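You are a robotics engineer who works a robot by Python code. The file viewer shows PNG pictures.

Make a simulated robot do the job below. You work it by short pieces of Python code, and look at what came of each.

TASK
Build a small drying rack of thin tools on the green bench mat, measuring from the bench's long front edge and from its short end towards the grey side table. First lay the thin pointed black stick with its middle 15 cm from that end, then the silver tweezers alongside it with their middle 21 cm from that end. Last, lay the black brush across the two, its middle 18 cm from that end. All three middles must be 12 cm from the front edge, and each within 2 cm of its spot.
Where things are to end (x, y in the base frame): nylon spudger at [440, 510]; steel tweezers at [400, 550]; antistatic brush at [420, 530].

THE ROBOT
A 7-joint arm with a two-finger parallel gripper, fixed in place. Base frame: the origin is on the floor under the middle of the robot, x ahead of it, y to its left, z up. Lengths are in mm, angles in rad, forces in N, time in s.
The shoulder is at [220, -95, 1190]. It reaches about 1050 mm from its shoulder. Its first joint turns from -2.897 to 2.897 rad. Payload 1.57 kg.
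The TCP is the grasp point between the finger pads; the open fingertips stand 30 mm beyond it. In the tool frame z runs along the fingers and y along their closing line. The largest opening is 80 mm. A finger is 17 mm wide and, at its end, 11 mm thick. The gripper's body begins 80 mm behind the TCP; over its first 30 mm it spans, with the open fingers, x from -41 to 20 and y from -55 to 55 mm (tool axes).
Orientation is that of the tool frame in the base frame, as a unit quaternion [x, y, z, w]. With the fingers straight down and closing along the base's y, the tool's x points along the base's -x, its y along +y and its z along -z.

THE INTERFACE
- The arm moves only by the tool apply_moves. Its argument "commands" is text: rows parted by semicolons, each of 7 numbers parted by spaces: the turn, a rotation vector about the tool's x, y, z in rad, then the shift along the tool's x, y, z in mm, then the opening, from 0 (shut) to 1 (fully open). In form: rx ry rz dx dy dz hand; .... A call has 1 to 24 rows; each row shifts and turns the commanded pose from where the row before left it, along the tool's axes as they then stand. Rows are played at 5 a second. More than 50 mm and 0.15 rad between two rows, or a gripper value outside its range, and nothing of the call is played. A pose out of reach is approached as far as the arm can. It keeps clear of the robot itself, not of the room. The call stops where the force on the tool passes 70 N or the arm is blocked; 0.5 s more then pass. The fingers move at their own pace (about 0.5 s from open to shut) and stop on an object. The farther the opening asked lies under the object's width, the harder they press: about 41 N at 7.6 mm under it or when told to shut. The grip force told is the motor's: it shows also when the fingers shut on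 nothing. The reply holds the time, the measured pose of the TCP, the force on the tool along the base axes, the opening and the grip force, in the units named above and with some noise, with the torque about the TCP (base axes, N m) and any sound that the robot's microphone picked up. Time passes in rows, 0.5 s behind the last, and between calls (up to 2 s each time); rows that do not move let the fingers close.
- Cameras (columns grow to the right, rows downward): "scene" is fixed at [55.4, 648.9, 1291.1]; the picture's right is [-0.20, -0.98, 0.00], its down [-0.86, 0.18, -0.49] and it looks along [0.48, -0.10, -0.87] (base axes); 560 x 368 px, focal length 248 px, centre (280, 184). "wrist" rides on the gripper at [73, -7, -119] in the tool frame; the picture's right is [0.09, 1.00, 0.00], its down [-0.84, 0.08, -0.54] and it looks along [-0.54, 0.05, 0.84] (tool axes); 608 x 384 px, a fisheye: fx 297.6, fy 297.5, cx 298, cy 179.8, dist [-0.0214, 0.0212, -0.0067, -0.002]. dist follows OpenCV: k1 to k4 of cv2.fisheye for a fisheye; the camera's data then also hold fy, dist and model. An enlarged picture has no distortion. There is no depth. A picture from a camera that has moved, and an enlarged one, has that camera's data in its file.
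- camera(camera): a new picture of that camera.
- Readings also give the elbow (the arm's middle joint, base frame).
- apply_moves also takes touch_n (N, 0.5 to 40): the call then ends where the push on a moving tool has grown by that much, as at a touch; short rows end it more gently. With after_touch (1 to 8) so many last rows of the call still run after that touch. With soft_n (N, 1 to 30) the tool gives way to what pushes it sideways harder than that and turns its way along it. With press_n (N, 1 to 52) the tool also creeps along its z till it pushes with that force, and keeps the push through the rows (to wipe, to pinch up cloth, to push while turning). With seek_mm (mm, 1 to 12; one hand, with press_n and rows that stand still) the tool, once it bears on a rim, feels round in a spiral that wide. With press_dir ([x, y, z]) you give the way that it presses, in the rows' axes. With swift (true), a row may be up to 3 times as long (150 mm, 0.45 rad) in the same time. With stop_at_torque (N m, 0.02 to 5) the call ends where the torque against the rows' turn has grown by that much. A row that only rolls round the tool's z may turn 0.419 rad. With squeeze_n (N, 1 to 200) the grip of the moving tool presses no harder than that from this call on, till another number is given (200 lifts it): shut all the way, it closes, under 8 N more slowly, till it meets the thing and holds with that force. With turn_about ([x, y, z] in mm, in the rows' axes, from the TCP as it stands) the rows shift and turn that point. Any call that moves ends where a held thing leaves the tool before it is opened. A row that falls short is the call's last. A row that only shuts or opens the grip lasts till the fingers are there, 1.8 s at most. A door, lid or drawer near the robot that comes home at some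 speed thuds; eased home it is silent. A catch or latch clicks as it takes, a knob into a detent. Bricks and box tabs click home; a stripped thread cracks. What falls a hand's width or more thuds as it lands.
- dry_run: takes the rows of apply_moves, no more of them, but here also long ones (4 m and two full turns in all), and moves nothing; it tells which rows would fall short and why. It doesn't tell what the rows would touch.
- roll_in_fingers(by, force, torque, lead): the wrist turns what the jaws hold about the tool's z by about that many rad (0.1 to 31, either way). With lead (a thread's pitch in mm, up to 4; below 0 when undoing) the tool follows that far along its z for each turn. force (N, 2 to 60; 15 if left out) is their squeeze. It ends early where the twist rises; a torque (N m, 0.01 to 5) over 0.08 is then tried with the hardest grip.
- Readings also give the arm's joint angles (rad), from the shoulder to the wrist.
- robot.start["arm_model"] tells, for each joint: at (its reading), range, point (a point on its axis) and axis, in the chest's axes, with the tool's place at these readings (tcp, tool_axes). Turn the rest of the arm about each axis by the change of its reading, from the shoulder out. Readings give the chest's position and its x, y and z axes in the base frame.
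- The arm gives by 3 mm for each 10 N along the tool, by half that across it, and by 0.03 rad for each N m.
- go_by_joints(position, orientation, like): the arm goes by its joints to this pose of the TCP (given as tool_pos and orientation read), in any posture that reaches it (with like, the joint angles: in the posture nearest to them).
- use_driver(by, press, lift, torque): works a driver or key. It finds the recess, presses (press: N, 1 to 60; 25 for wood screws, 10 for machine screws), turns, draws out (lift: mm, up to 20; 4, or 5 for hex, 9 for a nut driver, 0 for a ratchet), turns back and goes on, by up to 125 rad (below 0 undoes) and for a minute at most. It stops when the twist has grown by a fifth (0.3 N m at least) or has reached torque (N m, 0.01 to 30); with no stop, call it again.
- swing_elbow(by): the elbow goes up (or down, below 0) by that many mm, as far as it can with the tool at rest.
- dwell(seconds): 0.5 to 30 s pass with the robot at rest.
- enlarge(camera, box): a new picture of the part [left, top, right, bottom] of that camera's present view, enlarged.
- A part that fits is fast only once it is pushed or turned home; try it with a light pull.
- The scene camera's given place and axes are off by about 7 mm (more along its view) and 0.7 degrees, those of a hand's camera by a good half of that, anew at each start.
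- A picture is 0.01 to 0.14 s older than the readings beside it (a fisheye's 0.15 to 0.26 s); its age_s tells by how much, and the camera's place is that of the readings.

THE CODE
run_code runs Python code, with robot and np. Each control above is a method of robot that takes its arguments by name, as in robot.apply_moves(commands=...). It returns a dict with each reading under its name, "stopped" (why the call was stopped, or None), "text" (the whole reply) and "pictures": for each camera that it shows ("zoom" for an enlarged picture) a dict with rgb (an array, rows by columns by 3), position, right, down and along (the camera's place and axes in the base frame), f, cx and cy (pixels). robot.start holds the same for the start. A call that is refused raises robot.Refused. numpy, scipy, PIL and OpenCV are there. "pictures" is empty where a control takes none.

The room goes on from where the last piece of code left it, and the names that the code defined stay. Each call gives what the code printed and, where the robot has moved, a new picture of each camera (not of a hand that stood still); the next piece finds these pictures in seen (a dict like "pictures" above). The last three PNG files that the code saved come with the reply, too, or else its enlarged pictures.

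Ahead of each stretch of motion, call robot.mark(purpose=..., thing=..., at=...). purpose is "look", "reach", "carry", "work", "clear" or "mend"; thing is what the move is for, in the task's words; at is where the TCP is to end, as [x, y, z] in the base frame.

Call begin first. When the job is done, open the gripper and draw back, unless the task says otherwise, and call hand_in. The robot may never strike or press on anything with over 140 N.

Request:
begin()

```text
The code runs in /workdir/runs/start0.
t: 0.0
tool_pos: [281.4, 466.6, 1015.0]
orientation: [0.0, 1.0, 0.0, 0.0]
force: [-0.2, 0.6, 0.3]
torque: [-0.01, 0.04, -0.01]
grip_width: 79.9
gripper_force: 0.1
joint angles: [-1.487, 0.635, -0.033, 1.827, -0.175, 0.791, 1.23]
elbow: [247.3, 193.4, 1513.7]
chest position: [220.7, 0.2, 1189.8]
chest axes: [[1.0, 0.0004, -0.0007], [-0.0004, 1.0, -0.0007], [0.0007, 0.0007, 1.0]]
at 0 s; pictures: scene, wrist
```

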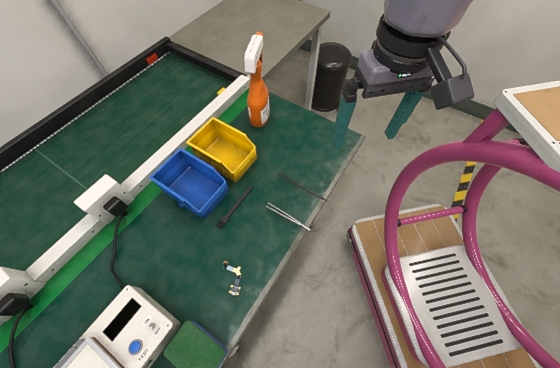

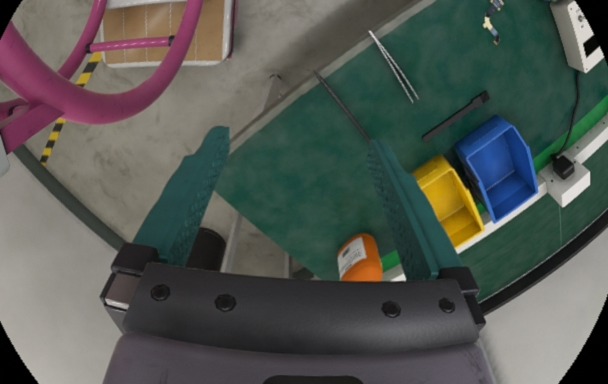

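```python
from PIL import Image
import cv2
print(robot.start.keys())
for k,v in robot.start['pictures'].items():
    print(k,{a:b for a,b in v.items() if a!='rgb'})
print(robot.start['arm_model'])
z1=robot.enlarge(camera='scene',box=[200,150,350,250])['pictures']['zoom']
z2=robot.enlarge(camera='wrist',box=[290,10,510,160])['pictures']['zoom']
z3=robot.enlarge(camera='scene',box=[150,0,450,368])['pictures']['zoom']
for z in (z1,z2,z3): print({a:b for a,b in z.items() if a!='rgb'}, z['rgb'].shape)
```

```text
dict_keys(['stopped', 'text', 't', 'tool_pos', 'orientation', 'force', 'torque', 'grip_width', 'gripper_force', 'joint angles', 'elbow', 'chest position', 'chest axes', 'pictures', 'arm_model'])
scene {'position': array([  55.4,  648.9, 1291.1]), 'right': array([-0.2007, -0.9796,  0.    ]), 'down': array([-0.8552,  0.1752, -0.4878]), 'along': array([ 0.4778, -0.0979, -0.873 ]), 'f': 248.4, 'cx': 280.0, 'cy': 184.0, 'age_s': 0.034}
wrist {'position': array([ 208. ,  459.3, 1134.5]), 'right': array([-9.190e-02,  9.958e-01, -6.000e-04]), 'down': array([0.8368, 0.0776, 0.542 ]), 'along': array([ 0.5398,  0.0493, -0.8404]), 'f': 297.6, 'cx': 298.0, 'cy': 179.8, 'fy': 297.5, 'dist': array([-0.0214,  0.0212, -0.0067, -0.002 ]), 'model': 'fisheye', 'age_s': 0.25}
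{'at': [-1.4872, 0.6346, -0.03281, 1.82753, -0.17471, 0.79063, 1.23046], 'range': [[-2.86234, 2.86234], [-1.46608, 2.05949], [-2.56563, 2.56563], [0.03491, 2.56563], [-2.86234, 2.86234], [-2.86234, 2.86234], [-3.00197, 3.00197]], 'point': [[-0.7, -95.7, -149.4], [-0.8, -95.8, 0.6], [5.6, -18.9, 105.6], [24.6, 193.1, 326.7], [38.0, 301.4, 256.4], [60.1, 464.9, 52.8], [60.2, 464.9, -17.2]], 'axis': [[0.0007, 0.0007, -1.0], [-0.9965, 0.0834, -0.0006], [0.0489, 0.5902, 0.8057], [-0.9938, 0.1098, -0.0201], [0.0846, 0.6237, -0.7771], [-0.8161, 0.2891, -0.5004], [0.0006, 0.0007, -1.0]], 'slides': [False, False, False, False, False, False, False], 'tcp': [60.3, 465.0, -172.2], 'tool_axes': [[-1.0, -0.0003, -0.0006], [-0.0003, 1.0, 0.0007], [0.0006, 0.0007, -1.0]]}
{'position': array([  55.4,  648.9, 1291.1]), 'right': array([-0.2007, -0.9796,  0.    ]), 'down': array([-0.8552,  0.1752, -0.4878]), 'along': array([ 0.4778, -0.0979, -0.873 ]), 'f': 914.0, 'cx': 298.4, 'cy': 125.1, 'age_s': 0.034} (368, 560, 3)
{'position': array([ 208. ,  459.3, 1134.5]), 'right': array([-9.190e-02,  9.958e-01, -6.000e-04]), 'down': array([0.8368, 0.0776, 0.542 ]), 'along': array([ 0.5398,  0.0493, -0.8404]), 'f': 575.9, 'cx': 17.3, 'cy': 559.4, 'age_s': 0.25} (608, 608, 3)
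{'position': array([  55.4,  648.9, 1291.1]), 'right': array([-0.2007, -0.9796,  0.    ]), 'down': array([-0.8552,  0.1752, -0.4878]), 'along': array([ 0.4778, -0.0979, -0.873 ]), 'f': 248.4, 'cx': 280.0, 'cy': 184.0, 'age_s': 0.034} (368, 560, 3)
at 0 s; pictures: 002_zoom.png, 003_zoom.png, 004_zoom.png
```

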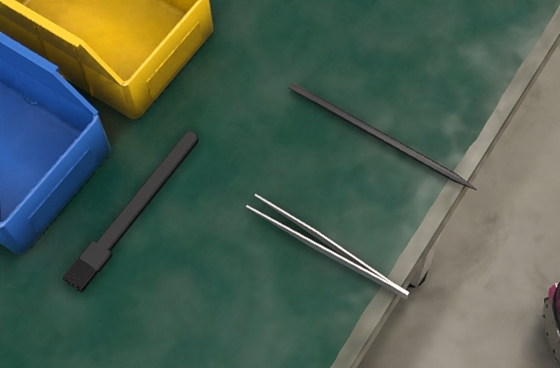

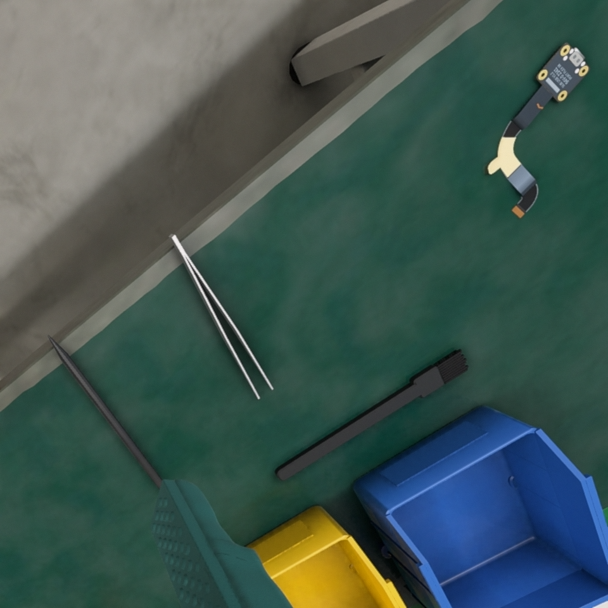

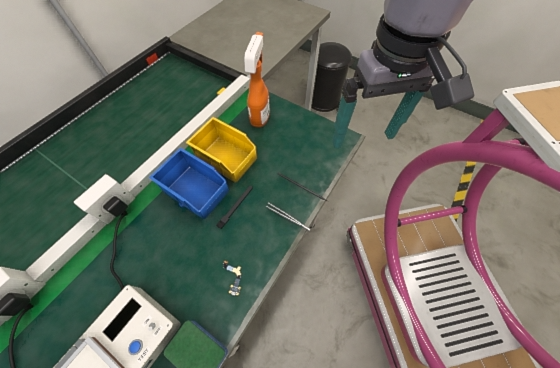

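```python
def ray(c,u,v):
    if c.get('model')=='fisheye':
        K=np.array([[c['f'],0,c['cx']],[0,c['fy'],c['cy']],[0,0,1.]])
        p=cv2.fisheye.undistortPoints(np.array([[[u,v]]],float),K,np.array(c['dist'],float))[0,0]
        x,y=p
    else:
        x=(u-c['cx'])/c['f']; y=(v-c['cy'])/c['f']
    d=x*c['right']+y*c['down']+c['along']
    return np.array(c['position'],float), d/np.linalg.norm(d)
def tri(*obs):
    A=np.zeros((3,3));b=np.zeros(3);rs=[]
    for c,u,v in obs:
        o,d=ray(c,u,v);M=np.eye(3)-np.outer(d,d);A+=M;b+=M@o;rs.append((o,M))
    p=np.linalg.solve(A,b)
    return p.round(1),[round(float(np.linalg.norm(M@(p-o))),1) for o,M in rs]
def onz(c,u,v,z):
    o,d=ray(c,u,v); return (o+d*(z-o[2])/d[2]).round(1)
def proj(c,p):
    q=np.array(p,float)-c['position']; x,y,z=q@c['right'],q@c['down'],q@c['along']
    if c.get('model')=='fisheye':
        K=np.array([[c['f'],0,c['cx']],[0,c['fy'],c['cy']],[0,0,1.]])
        return cv2.fisheye.distortPoints(np.array([[[x/z,y/z]]]),K,np.array(c['dist'],float))[0,0]
    return np.array([c['cx']+c['f']*x/z,c['cy']+c['f']*y/z])
print('stick tip',tri((z1,476,189),(z2,49,336)))
print('tw heel',tri((z1,408,294),(z2,173,236)))
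print('tw tipA',tri((z1,255,195),(z2,259,398)))
print('tw tipB',tri((z1,247,206),(z2,272,389)))
print('brush handle end',tri((z1,194,133),(z2,278,475)))
print('brush bristle',tri((z1,73,286),(z2,465,358)))
s1=robot.enlarge(camera='scene',box=[255,160,345,240])['pictures']['zoom']
s2=robot.enlarge(camera='scene',box=[195,175,285,235])['pictures']['zoom']
s3=robot.enlarge(camera='scene',box=[190,240,280,305])['pictures']['zoom']
```

```text
stick tip (array([283. , 485.3, 750.7]), [2.0, 2.0])
tw heel (array([221. , 548.6, 757.7]), [2.1, 2.1])
tw tipA (array([306.7, 627.6, 755.9]), [3.1, 3.1])
tw tipB (array([300. , 634. , 756.2]), [3.2, 3.2])
brush handle end (array([359.7, 659.1, 755.6]), [2.8, 2.8])
brush bristle (array([268.5, 747.3, 758.6]), [3.9, 3.9])
at 0 s; pictures: 005_zoom.png, 006_zoom.png, 007_zoom.png
```

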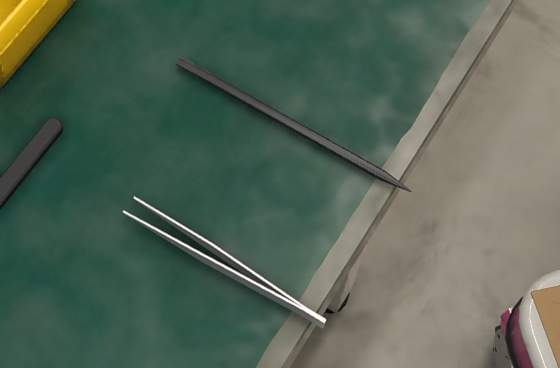

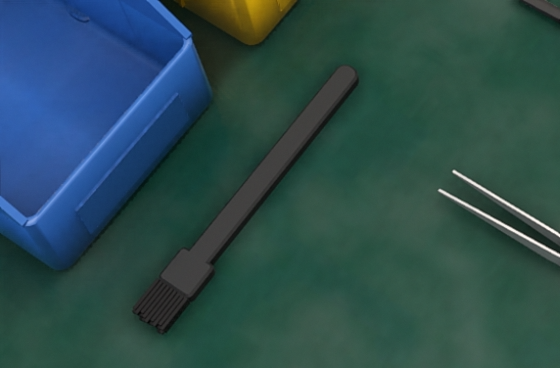

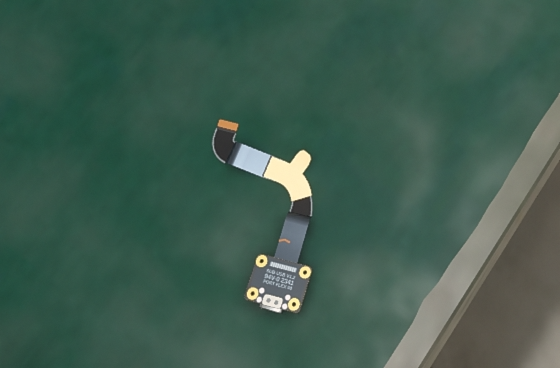

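```python
def topview(c,z,x0,x1,y0,y1,s=2.0,marks=()):
    # image: right = -y, up=+x
    W=int((y1-y0)*s);H=int((x1-x0)*s)
    Y,X=np.meshgrid(y1-np.arange(W)/s,x1-np.arange(H)/s)
    P=np.stack([X,Y,np.full_like(X,z)],-1)-c['position']
    x=P@c['right'];y=P@c['down'];zz=P@c['along']
    if c.get('model')=='fisheye':
        r=np.hypot(x,y)+1e-9;th=np.arctan2(r,zz);k=c['dist']
        td=th*(1+k[0]*th**2+k[1]*th**4+k[2]*th**6+k[3]*th**8)
        u=c['cx']+c['f']*td*x/r;v=c['cy']+c['fy']*td*y/r
    else:
        u=c['cx']+c['f']*x/zz;v=c['cy']+c['f']*y/zz
    im=cv2.remap(np.ascontiguousarray(c['rgb']),u.astype(np.float32),v.astype(np.float32),cv2.INTER_CUBIC)
    st=50 if s<3 else 20
    ov=im.copy()
    for gx in range(int(np.ceil(x0/st)*st),int(x1),st):
        r=int((x1-gx)*s);cv2.line(ov,(0,r),(W,r),(255,255,255),1);cv2.putText(im,str(gx),(2,r-2),0,0.4,(255,255,0),1);cv2.putText(ov,str(gx),(2,r-2),0,0.4,(255,255,0),1)
    for gy in range(int(np.ceil(y0/st)*st),int(y1),st):
        cc=int((y1-gy)*s);cv2.line(ov,(cc,0),(cc,H),(255,255,255),1);cv2.putText(im,str(gy),(cc+2,12),0,0.4,(255,255,0),1);cv2.putText(ov,str(gy),(cc+2,12),0,0.4,(255,255,0),1)
    im=cv2.addWeighted(im,0.8,ov,0.2,0)
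    for m in marks: cv2.circle(im,(int((y1-m[1])*s),int((x1-m[0])*s)),3,(255,0,0),-1)
    return im
S0=robot.start['pictures']['scene'];W0=robot.start['pictures']['wrist']
T=[(440,510),(400,550),(420,530)]
sb=robot.enlarge(camera='scene',box=[170,90,380,250])['pictures']['zoom']
Image.fromarray(topview(sb,752,180,680,280,830,1.6,T)).save('a.png')
Image.fromarray(topview(W0,752,180,680,280,830,1.6,T)).save('b.png')
```

```text
at 0 s; pictures: a.png, b.png
```

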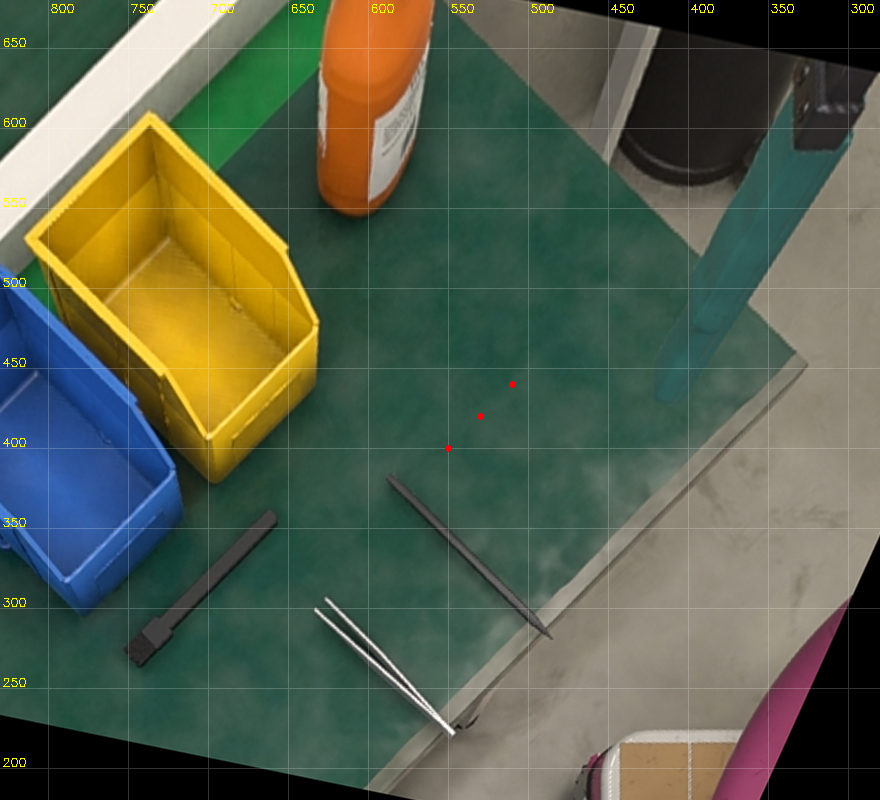

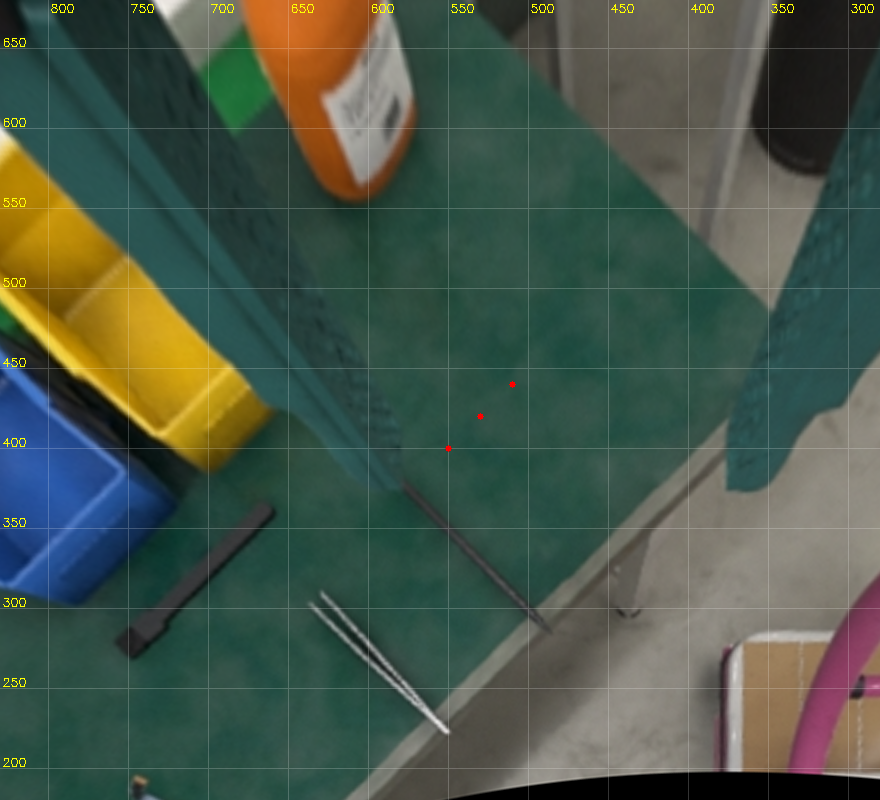

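```python
from scipy.spatial.transform import Rotation as Rot, Slerp
R0=Rot.from_quat([0,1,0,0])
def Ryaw(deg): return Rot.from_euler('z',deg,degrees=True)*R0
state={'p':np.array(robot.start['tool_pos'],float),'R':Rot.from_quat(robot.start['orientation']),'g':1.0,'r':robot.start}
LOG=[]
def rows_from(poses,p=None,R=None):
    p=state['p'] if p is None else p; R=state['R'] if R is None else R
    out=[]
    for q,Q,g in poses:
        rv=(R.inv()*Q).as_rotvec(); d=R.inv().apply(np.array(q)-p)
        out.append(' '.join('%.5f'%a for a in rv)+' '+' '.join('%.3f'%a for a in d)+' %.4f'%g)
        p=np.array(q,float);R=Q
    return '; '.join(out)
def path(pts,R1=None,g1=None,step=32.,rstep=0.11,n=None,rspan=(0,1),blend=25.):
    P=[state['p']]+[np.array(a,float) for a in pts]
    dense=[P[0]]
    for i in range(1,len(P)-1):
        a,b,c=P[i-1],P[i],P[i+1]
        la=np.linalg.norm(b-a);lc=np.linalg.norm(c-b)
        s=b+(a-b)/la*min(blend,la/2);e=b+(c-b)/lc*min(blend,lc/2)
        for t in np.linspace(0,1,12): dense.append((1-t)**2*s+2*t*(1-t)*b+t*t*e)
    dense.append(P[-1]);dense=np.array(dense)
    L=np.r_[0,np.cumsum(np.linalg.norm(np.diff(dense,axis=0),axis=1)+1e-9)]
    R1=state['R'] if R1 is None else R1; g1=state['g'] if g1 is None else g1
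    ang=(state['R'].inv()*R1).magnitude()
    if n is None: n=int(min(24,max(2,np.ceil(1.3*L[-1]/step),np.ceil(1.3*ang/rstep/(rspan[1]-rspan[0])))))
    sl=Slerp([0,1],Rot.concatenate([state['R'],R1]))
    out=[]
    for k in range(1,n+1):
        t=k/n; s=0.45*t+0.55*(3*t*t-2*t**3)
        q=np.array([np.interp(s*L[-1],L,dense[:,j]) for j in range(3)])
        sr=float(np.clip((s-rspan[0])/(rspan[1]-rspan[0]),0,1))
        out.append((q,sl(sr),state['g']+(g1-state['g'])*sr))
    return out
def play(poses,**kw):
    r=robot.apply_moves(commands=rows_from(poses),**kw)
    if r['stopped'] or 'press_n' in kw:
        state['p']=np.array(r['tool_pos'],float)
    else: state['p']=np.array(poses[-1][0],float)
    state['R']=poses[-1][1];state['g']=poses[-1][2];state['r']=r
    LOG.append(r)
    print(r['text']); print('cmd',state['p'].round(1),'rot err deg',np.degrees((Rot.from_quat(r['orientation'])*state['R'].inv()).as_rotvec()).round(2))
    return r
ps=path([(332,537,850)],Ryaw(45.5),0.4)
print(robot.dry_run(commands=rows_from(ps))['text'])
print(robot.dry_run(commands=rows_from([((332,537,782),Ryaw(45.5),.4),((438,511,782),Ryaw(45),.4),((263,590,782),Ryaw(45),.4),((315,704,782),Ryaw(-45),.4),((418,532,788),Ryaw(-45),.4)]))['text'])
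```

```text
every row is in reach
every row is in reach
at 0 s; pictures: scene, wrist
```

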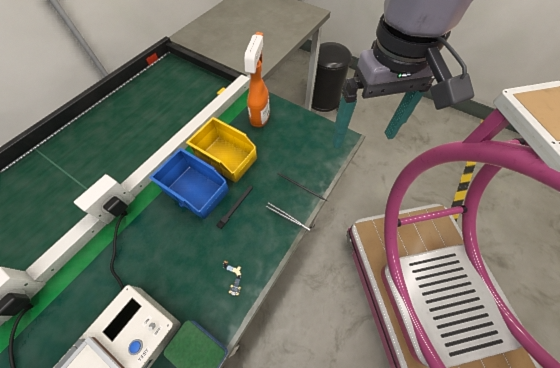

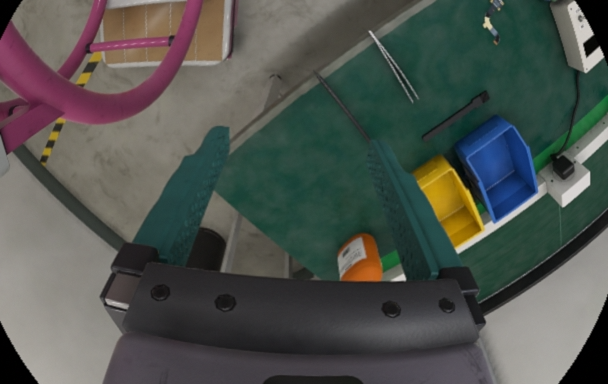

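```python
w0a=robot.enlarge(camera='wrist',box=[300,20,430,150])['pictures']['zoom']
w0b=robot.enlarge(camera='wrist',box=[400,60,510,160])['pictures']['zoom']
robot.mark(purpose='reach',thing='thin pointed black stick',at=[332,537,782])
r=play(ps)
```

```text
t: 3.2
tool_pos: [331.0, 535.7, 852.7]
orientation: [-0.387, 0.922, -0.001, -0.002]
force: [-0.5, -0.4, -0.8]
torque: [0.02, 0.0, 0.02]
grip_width: 32.0
gripper_force: 0.1
joint angles: [-1.3, 1.038, 0.145, 1.524, -0.398, 0.691, 0.583]
elbow: [318.8, 287.2, 1376.5]
joints allow a turn about the tool's z of: [3.665, -4.014]
chest position: [220.8, 0.4, 1189.8]
chest axes: [[1.0, 0.0, -0.0007], [0.0, 1.0, -0.0009], [0.0007, 0.0009, 1.0]]
cmd [332. 537. 850.] rot err deg [-0.19  0.17  0.04]
at 3 s; pictures: scene, wrist, 012_zoom.png, 013_zoom.png
```

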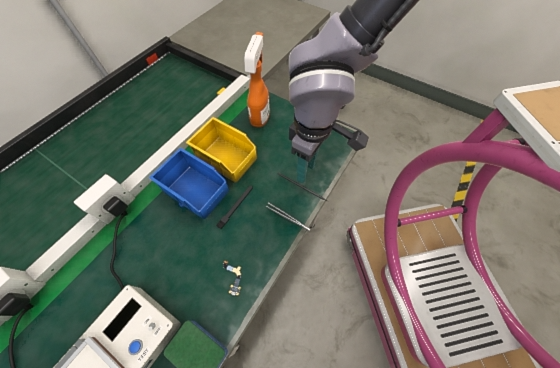

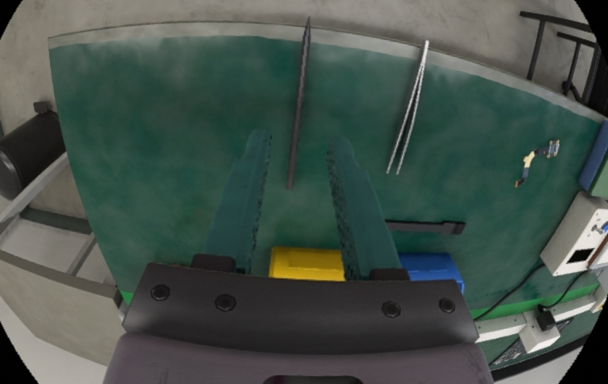

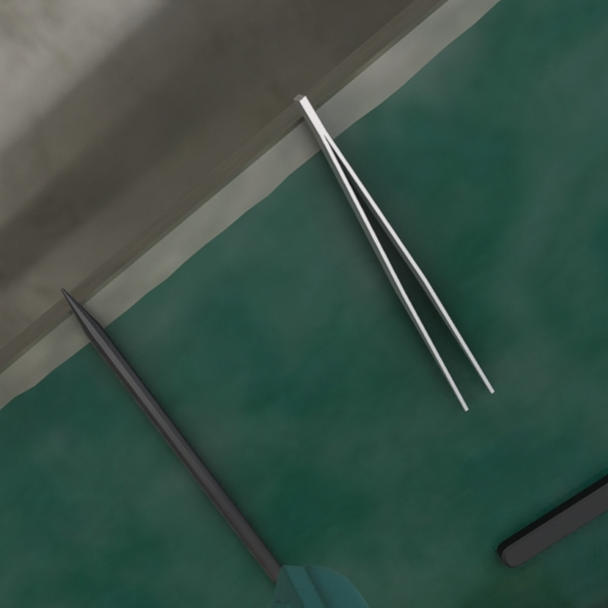

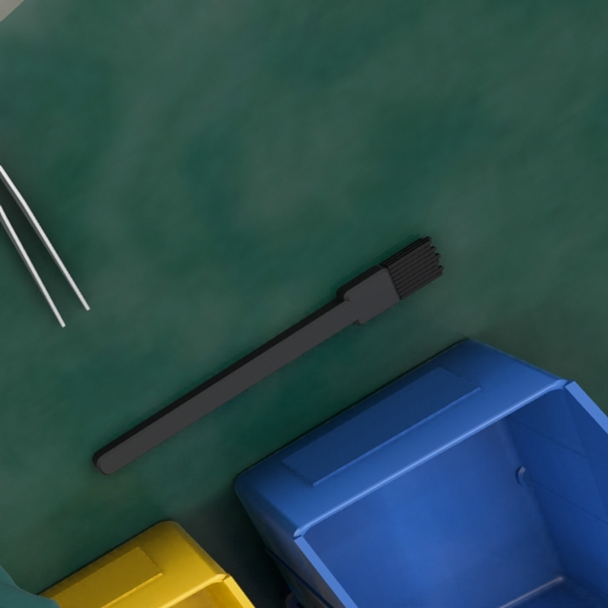

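```python
c=robot.camera(camera='wrist'); print(c['text']); W1=c['pictures']['wrist']
print({a:b for a,b in W1.items() if a!='rgb'})
w1a=robot.enlarge(camera='wrist',box=[205,5,400,200])['pictures']['zoom']
w1b=robot.enlarge(camera='wrist',box=[330,30,480,185])['pictures']['zoom']
w1c=robot.enlarge(camera='wrist',box=[30,10,150,130])['pictures']['zoom']
```

```text
taken
{'position': array([285.5, 479.4, 971.7]), 'right': array([-0.776 ,  0.6307,  0.0025]), 'down': array([0.5324, 0.6529, 0.5388]), 'along': array([ 0.3382,  0.4195, -0.8424]), 'f': 297.6, 'cx': 298.0, 'cy': 179.8, 'fy': 297.5, 'dist': array([-0.0214,  0.0212, -0.0067, -0.002 ]), 'model': 'fisheye', 'age_s': 0.242}
at 3 s; pictures: 017_zoom.png, 018_zoom.png, 019_zoom.png
```

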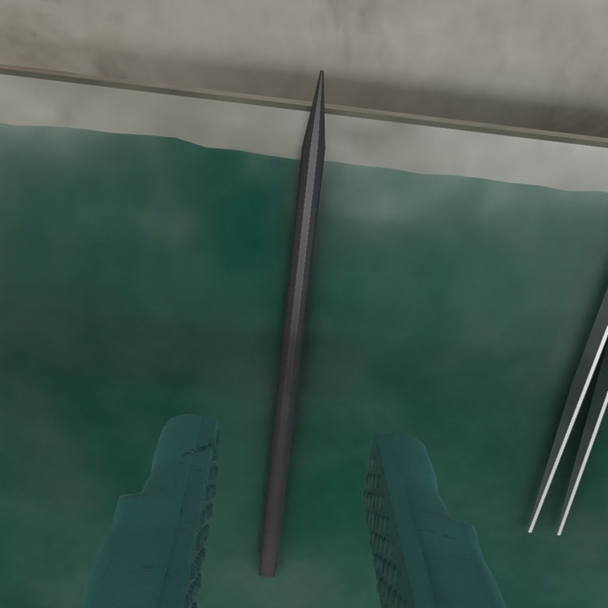

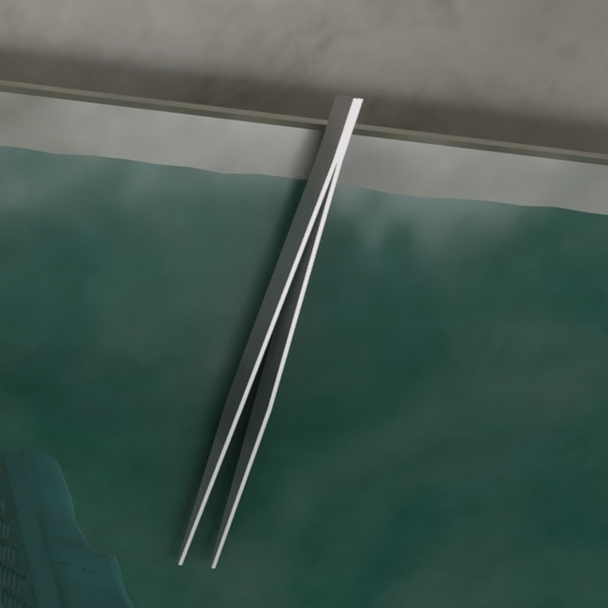

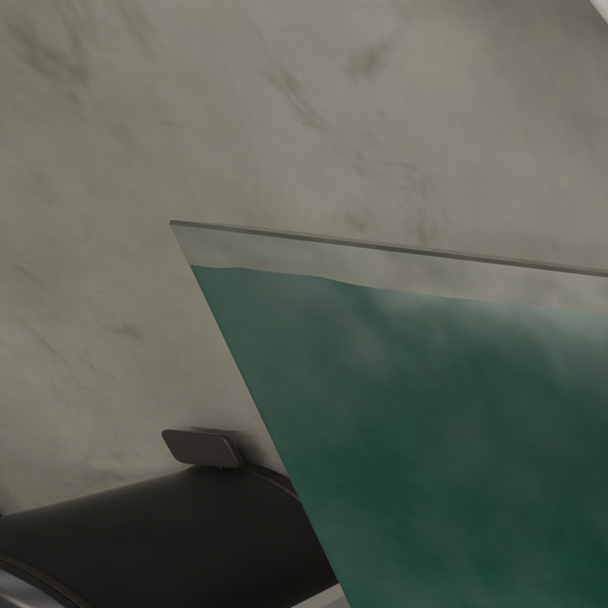

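```python
print('stick tip',tri((w0a,63,289),(w1a,322,71)), tri((w0a,63,289),(w1a,322,71),(s1,411,191)))
print('stick end',tri((w1a,267,575),(s1,178,62)))
print('tw heel',tri((w0a,303,97),(w1b,358,99)))
print('tw tipA',tri((w0a,466,410),(w1b,180,565)))
print('tw tipB',tri((w0a,492,392),(w1b,214,568)))
for z in (748,752,756):
    print(z,'tip',onz(w1a,322,71,z),'end',onz(w1a,267,575,z),'w',np.linalg.norm(onz(w1a,287,300,z)-onz(w1a,308,302,z)),'corner',onz(w1c,170,224,z),onz(w1c,607,276,z),onz(w1b,607,166,z),onz(w1c,345,607,z))
print('heel bottom',[onz(w1b,336,96,z) for z in (744,748,752)],[onz(w1b,353,98,z) for z in (754,758,762)])
# fingertips
print({a:b for a,b in w1a.items() if a!='rgb'})
Rm=Rot.from_quat(r['orientation'])
tcp=w1a['position']-Rm.apply([73.4,-7.3,-119.5]);print('tcp',tcp)
for s in (-1,1):
    for x in (-8,0,8): print(s,x,proj(w1a,tcp+Rm.apply([x,16*s,30])).round(0))
sg=robot.enlarge(camera='scene',box=[260,130,350,210])['pictures']['zoom']
for s in (-1,1): print(proj(sg,tcp+Rm.apply([0,16*s,30])).round(0))
w1d=robot.enlarge(camera='wrist',box=[235,110,365,200])['pictures']['zoom']
w1e=robot.enlarge(camera='wrist',box=[370,190,490,290])['pictures']['zoom']
```

```text
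stick tip (array([281.5, 486.1, 764.3]), [1.1, 1.1]) (array([281.4, 486.1, 754. ]), [2.3, 1.5, 2.3])
stick end (array([381.3, 588.6, 756.8]), [2.2, 2.2])
tw heel (array([222.2, 548.6, 766.1]), [0.6, 0.6])
tw tipA (array([306.3, 623.2, 768. ]), [0.5, 0.5])
tw tipB (array([299.7, 629.9, 767.9]), [0.5, 0.5])
748 tip [281.  487.8 748. ] end [387.7 594.1 748. ] w 6.010823570859448 corner [457.4 323.  748. ] [366.1 414.3 748. ] [178.  604.3 748. ] [553.2 414.  748. ]
752 tip [281.1 487.7 752. ] end [385.9 592.1 752. ] w 5.869412236331683 corner [454.4 325.8 752. ] [364.7 415.5 752. ] [179.9 602.1 752. ] [548.4 415.2 752. ]
756 tip [281.2 487.5 756. ] end [384.1 590.  756. ] w 5.798275605729722 corner [451.3 328.6 756. ] [363.2 416.7 756. ] [181.9 599.8 756. ] [543.6 416.3 756. ]
heel bottom [array([219.2, 553. , 744. ]), array([220.3, 551.7, 748. ]), array([221.5, 550.4, 752. ])] [array([219.4, 552.4, 754. ]), array([220.6, 551.1, 758. ]), array([221.8, 549.7, 762. ])]
{'position': array([285.5, 479.4, 971.7]), 'right': array([-0.776 ,  0.6307,  0.0025]), 'down': array([0.5324, 0.6529, 0.5388]), 'along': array([ 0.3382,  0.4195, -0.8424]), 'f': 776.8, 'cx': 288.6, 'cy': 549.9, 'age_s': 0.242}
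tcp [331.35167514 536.4950865  851.87147675]
-1 -8 [212. 487.]
-1 0 [214. 454.]
-1 8 [215. 419.]
1 -8 [358. 499.]
1 0 [363. 466.]
1 8 [369. 432.]
[295. 170.]
[262. 217.]
at 3 s; pictures: 020_zoom.png, 021_zoom.png, 022_zoom.png
```

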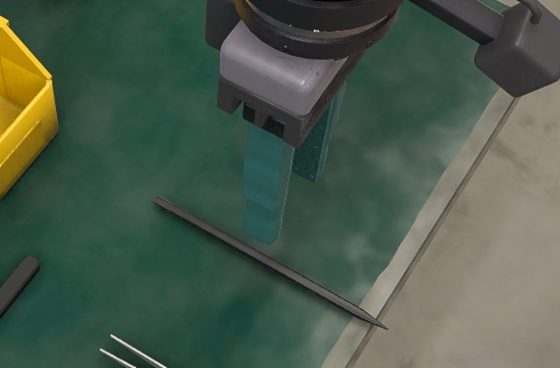

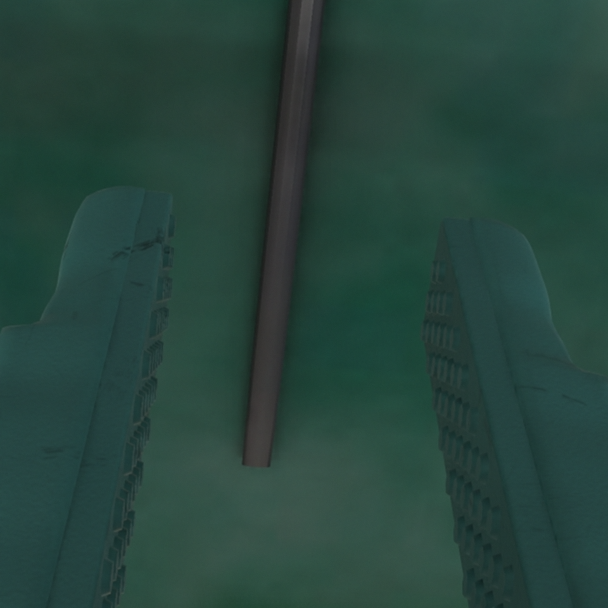

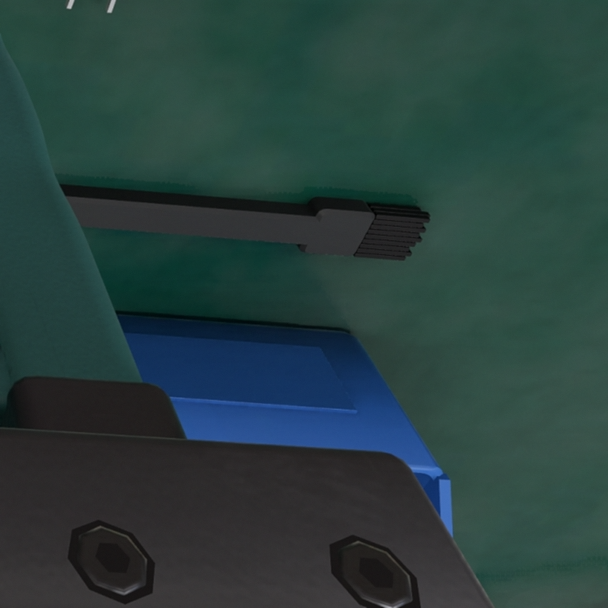

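```python
robot.mark(purpose='reach',thing='thin pointed black stick',at=[332.3,537.6,784])
r=play(path([(332.3,537.6,799)],Ryaw(45),0.4,step=20))
ps=[((332.3,537.6,799-2*k),Ryaw(45),0.4) for k in range(1,13)]
r=play(ps,touch_n=3)
```

```text
t: 4.5
tool_pos: [332.6, 535.8, 802.1]
orientation: [-0.382, 0.924, -0.001, -0.003]
force: [-0.5, 0.8, -0.1]
torque: [-0.01, -0.01, 0.0]
grip_width: 32.0
gripper_force: 0.0
joint angles: [-1.309, 1.136, 0.131, 1.477, -0.387, 0.635, 0.609]
elbow: [318.4, 304.1, 1336.4]
joints allow a turn about the tool's z of: [3.665, -4.014]
chest position: [220.8, 0.5, 1189.8]
chest axes: [[1.0, 0.0, -0.0007], [0.0, 1.0, -0.001], [0.0007, 0.001, 1.0]]
cmd [332.3 537.6 799. ] rot err deg [-0.24  0.27 -0.08]
t: 7.5
tool_pos: [332.5, 535.4, 779.7]
orientation: [-0.384, 0.923, -0.002, -0.002]
force: [0.3, 0.2, 1.0]
torque: [0.02, -0.01, 0.04]
grip_width: 32.0
gripper_force: 0.1
joint angles: [-1.312, 1.175, 0.126, 1.457, -0.384, 0.611, 0.616]
elbow: [320.0, 309.4, 1319.7]
joints allow a turn about the tool's z of: [3.491, -4.014]
chest position: [220.7, 0.5, 1189.8]
chest axes: [[1.0, 0.0, -0.0007], [0.0, 1.0, -0.001], [0.0007, 0.001, 1.0]]
stopped in row 12: the force on the tool changed by as much as was asked; the commanded pose now lies on the row's line, as far along as the tool got
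cmd [332.5 535.4 779.7] rot err deg [-0.3   0.12  0.18]
at 8 s; pictures: scene, wrist
```

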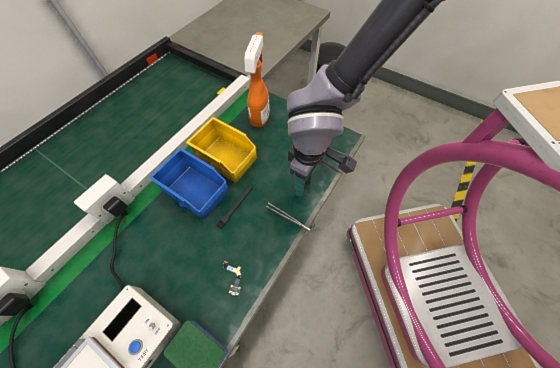

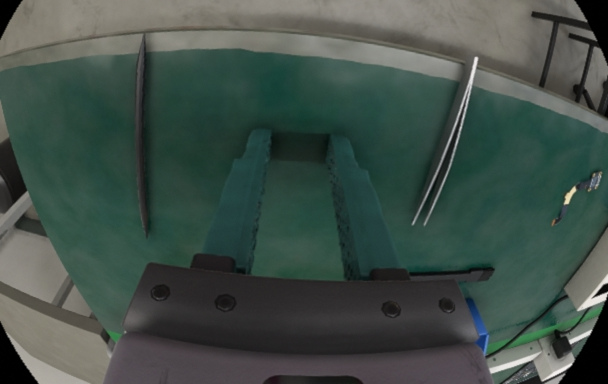

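```python
W2=robot.camera(camera='wrist')['pictures']['wrist']
w2a=robot.enlarge(camera='wrist',box=[50,20,270,250])['pictures']['zoom']
w2b=robot.enlarge(camera='wrist',box=[360,45,550,235])['pictures']['zoom']
s4=robot.enlarge(camera='scene',box=[250,120,390,240])['pictures']['zoom']
print(np.abs(W2['rgb'].astype(int)-seen['wrist']['rgb']).max())
```

```text
15
at 8 s; pictures: 027_zoom.png, 028_zoom.png, 029_zoom.png
```

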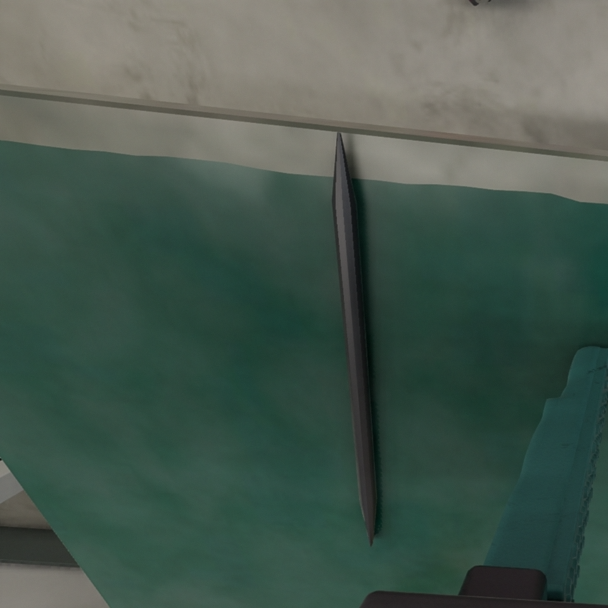

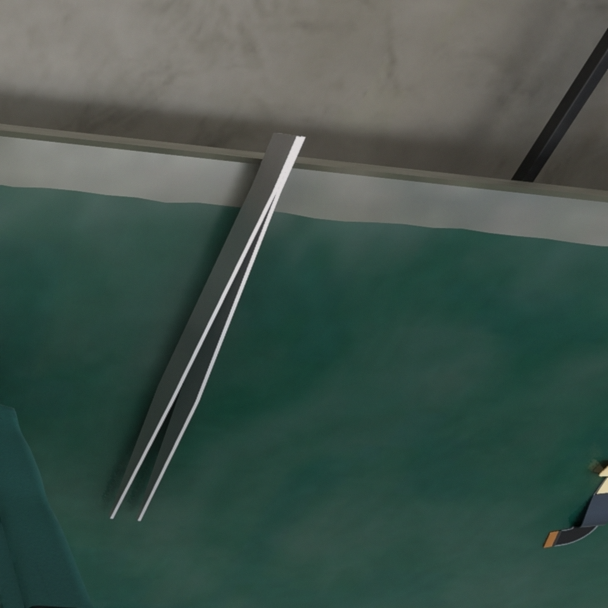

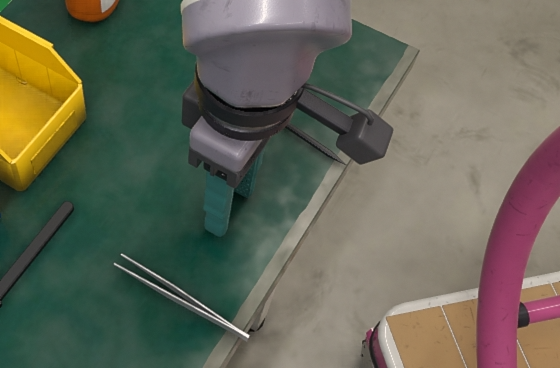

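```python
for z in (750,753,756,759):
    a=onz(w2a,338,132,z);b=onz(w2a,372,541,z);print(z,a,b,(a+b)/2,np.linalg.norm(a-b).round(1),np.degrees(np.arctan2(*(b-a)[[1,0]])).round(1))
print('scene tip',onz(s4,345,163,753), tri((s4,345,163),(w2a,338,132)))
print('tw heel',tri((w2b,301,137),(w1b,358,99)),tri((w2b,301,137),(w1b,358,99),(w0a,303,97)))
print('tw tipA',tri((w2b,112,518),(w1b,180,565)),tri((w2b,112,518),(w1b,180,565),(w0a,466,410)))
print('tw tipB',tri((w2b,140,520),(w1b,214,568)),tri((w2b,140,520),(w1b,214,568),(w0a,492,392)))
print(W2['position'])
Image.fromarray(topview(W2,753,200,500,380,680,3,T)).save('a.png')
```

```text
750 [348.7 431.8 750. ] [466.7 519.7 750. ] [407.7  475.75 750.  ] 147.1 36.7
753 [347.4 432.8 753. ] [463.  518.9 753. ] [405.2  475.85 753.  ] 144.1 36.7
756 [346.1 433.7 756. ] [459.3 518.1 756. ] [402.7 475.9 756. ] 141.2 36.7
759 [344.8 434.7 759. ] [455.7 517.3 759. ] [400.25 476.   759.  ] 138.3 36.7
scene tip [349.7 429.7 753. ] (array([335.9, 440.7, 778.8]), [0.6, 0.6])
tw heel (array([217.6, 554.3, 750.8]), [0.1, 0.1]) (array([222. , 549.4, 762. ]), [0.8, 1.3, 0.5])
tw tipA (array([307.7, 639.2, 744.8]), [0.5, 0.5]) (array([307.2, 628.1, 757.9]), [2.4, 1.5, 2.2])
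tw tipB (array([300.4, 646.6, 744.7]), [0.4, 0.4]) (array([300.4, 634.9, 758. ]), [2.4, 1.6, 2.2])
[284.2 480.4 898.7]
at 8 s; pictures: a.png
```

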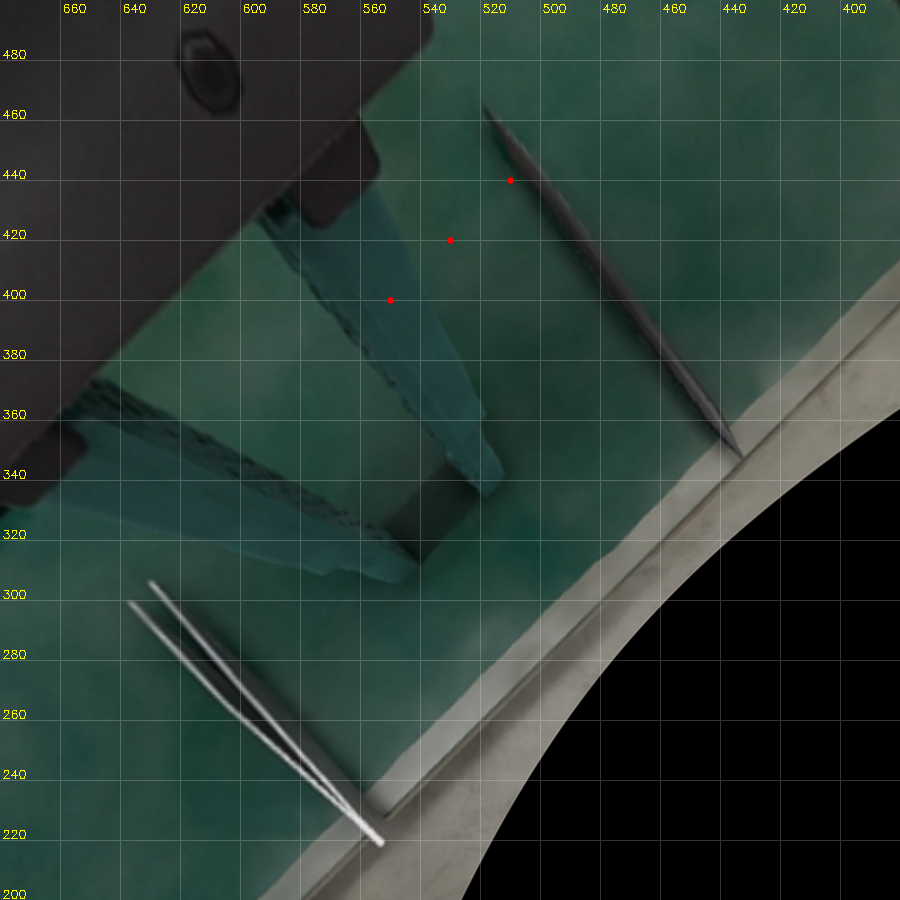

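```python
robot.mark(purpose='mend',thing='thin pointed black stick',at=[405.5,475.5,781])
r=play(path([(334,534,818),(405.5,475.5,818),(405.5,475.5,796)],Ryaw(36.7),0.4,step=24,blend=22,rspan=(0.15,0.8)))
W3=robot.camera(camera='wrist')['pictures']['wrist']
w3a=robot.enlarge(camera='wrist',box=[180,0,420,240])['pictures']['zoom']
```

```text
t: 9.5
tool_pos: [405.4, 476.5, 796.3]
orientation: [-0.314, 0.949, 0.0, -0.003]
force: [-0.3, 0.0, -0.4]
torque: [0.0, -0.02, -0.02]
grip_width: 32.0
gripper_force: 0.0
joint angles: [-1.187, 1.089, 0.099, 1.63, -0.328, 0.501, 0.648]
elbow: [369.8, 280.1, 1354.3]
joints allow a turn about the tool's z of: [3.665, -4.189]
chest position: [220.9, 0.4, 1189.7]
chest axes: [[1.0, -0.0001, -0.0008], [0.0001, 1.0, -0.0009], [0.0008, 0.0009, 1.0]]
cmd [405.5 475.5 796. ] rot err deg [-0.11  0.33 -0.08]
at 9 s; pictures: scene, wrist, 032_zoom.png
```

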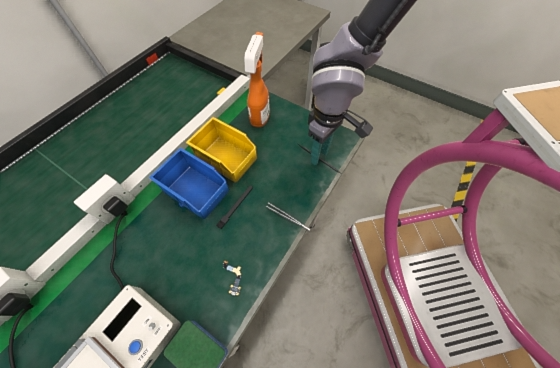

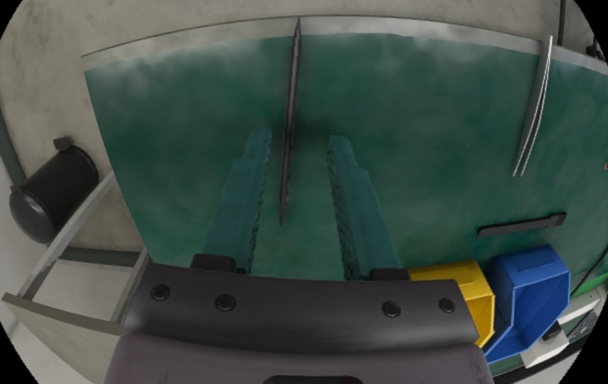

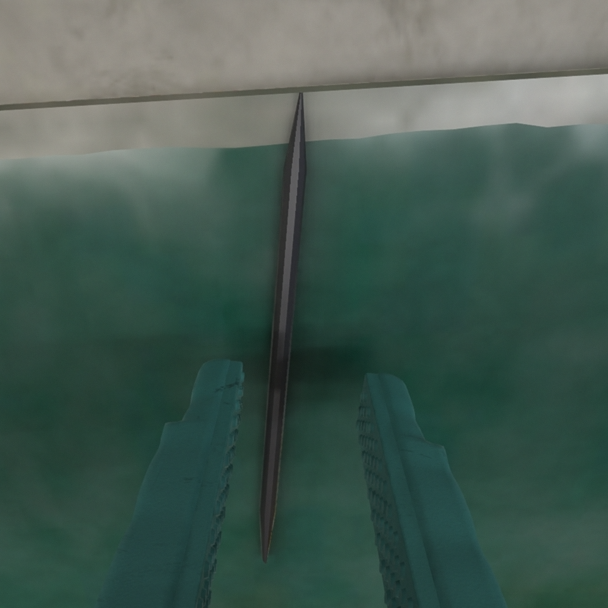

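```python
Rm=Rot.from_quat(r['orientation'])
def intool(c,u,v,z):
    p=onz(c,u,v,z)
    Rc=np.c_[c['right'],c['down'],c['along']]
    Rt=Rc@RCT.T
    tcp=c['position']-Rt@PCT
    return (Rt.T@(p-tcp)).round(1),p,tcp.round(1)
RCT=R0.inv().as_matrix()@np.c_[W0['right'],W0['down'],W0['along']]
PCT=np.array([73.3,-7.3,-119.4])
print(RCT)
for uv in ((301,93),(265,561),(282,360)): print(intool(w3a,*uv,753))
for uv in ((243,362),(365,374)): print('finger',intool(w3a,*uv,766.5))
print(tri((w3a,301,93),(w2a,338,132)),tri((w3a,265,561),(w2a,372,541)))
```

```text
[[ 9.190e-02 -8.368e-01 -5.398e-01]
 [ 9.958e-01  7.760e-02  4.930e-02]
 [ 6.000e-04 -5.420e-01  8.404e-01]]
(array([69.4, -6.3, 42.6]), array([352.2, 430.4, 753. ]), array([404.5, 476.9, 795.2]))
(array([-70.7,  -5.6,  41.7]), array([464.3, 514.5, 753. ]), array([404.5, 476.9, 795.2]))
(array([ 4.6, -5.6, 42.2]), array([403.8, 469.6, 753. ]), array([404.5, 476.9, 795.2]))
finger (array([  8.8, -15.8,  28.7]), array([406.6, 458.9, 766.5]), array([404.5, 476.9, 795.2]))
finger (array([ 8.4, 16.4, 28.8]), array([387.8, 485. , 766.5]), array([404.5, 476.9, 795.2]))
(array([351.9, 430.1, 743.5]), [0.6, 0.6]) (array([470.4, 519.7, 745.8]), [1.3, 1.3])
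at 9 s; pictures: none, as the robot has not moved
```

```python
s5=robot.enlarge(camera='scene',box=[250,120,390,240])['pictures']['zoom']
w3b=robot.enlarge(camera='wrist',box=[180,0,420,240])['pictures']['zoom']
w3c=robot.enlarge(camera='wrist',box=[250,5,350,105])['pictures']['zoom']
```

```text
at 9 s; pictures: 034_zoom.png, 035_zoom.png, 036_zoom.png
```

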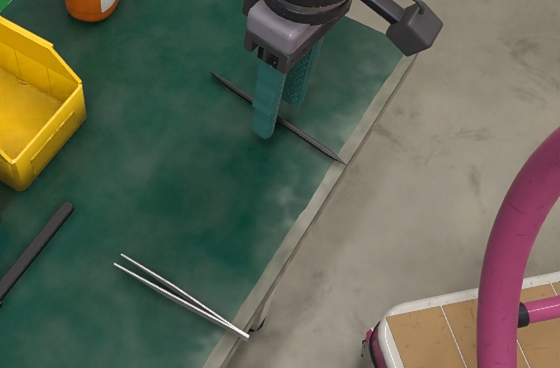

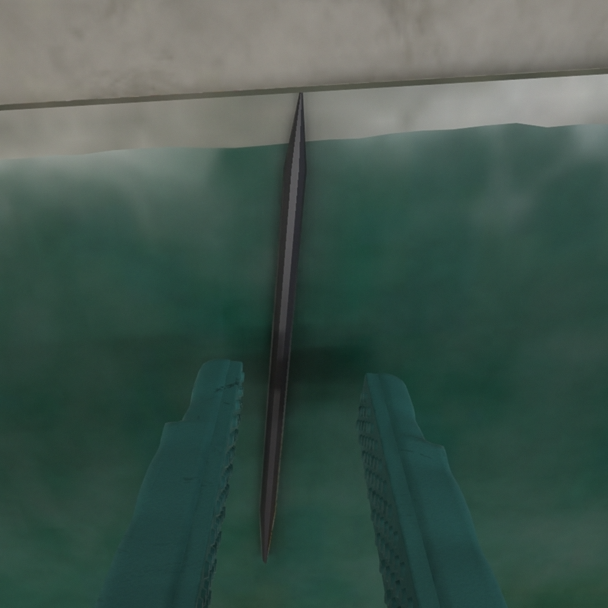

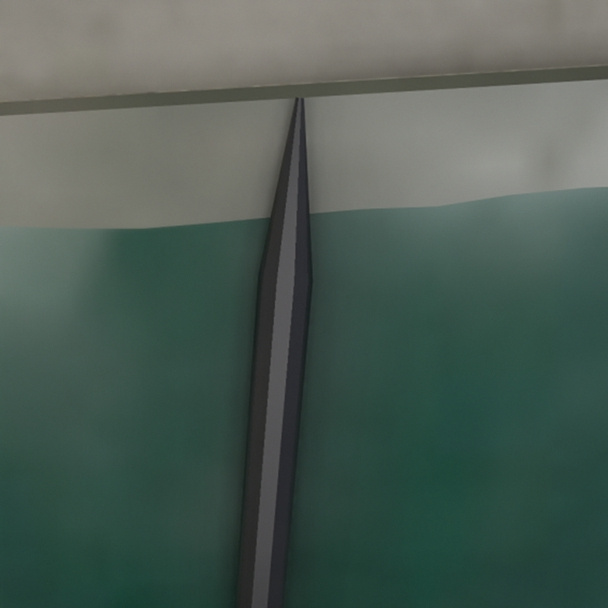

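```python
from scipy.optimize import least_squares
def camray(c,u,v):
    o,d=ray(c,u,v); return RCT@(np.c_[c['right'],c['down'],c['along']].T@d)
a=camray(w0a,282,566);b=camray(w1a,374,433);b2=camray(w1d,443,219);l2=camray(w1d,172,192)
a/=a[2];b/=b[2];b2/=b2[2];l2/=l2[2];print(a,b,b2,l2,'depth',24/(a[1]-b[1]),24/(a[1]-b2[1]))
w3d=robot.enlarge(camera='wrist',box=[450,25,608,190])['pictures']['zoom']
w3e=robot.enlarge(camera='wrist',box=[60,20,160,120])['pictures']['zoom']
w3f=robot.enlarge(camera='wrist',box=[465,180,585,290])['pictures']['zoom']
```

```text
[-0.43790894  0.31654668  1.        ] [-0.43797365  0.15957806  1.        ] [-0.43773947  0.16092658  1.        ] [-0.43452245 -0.05836391  1.        ] depth 152.89680642614456 154.22172704617867
at 9 s; pictures: 037_zoom.png, 038_zoom.png, 039_zoom.png
```

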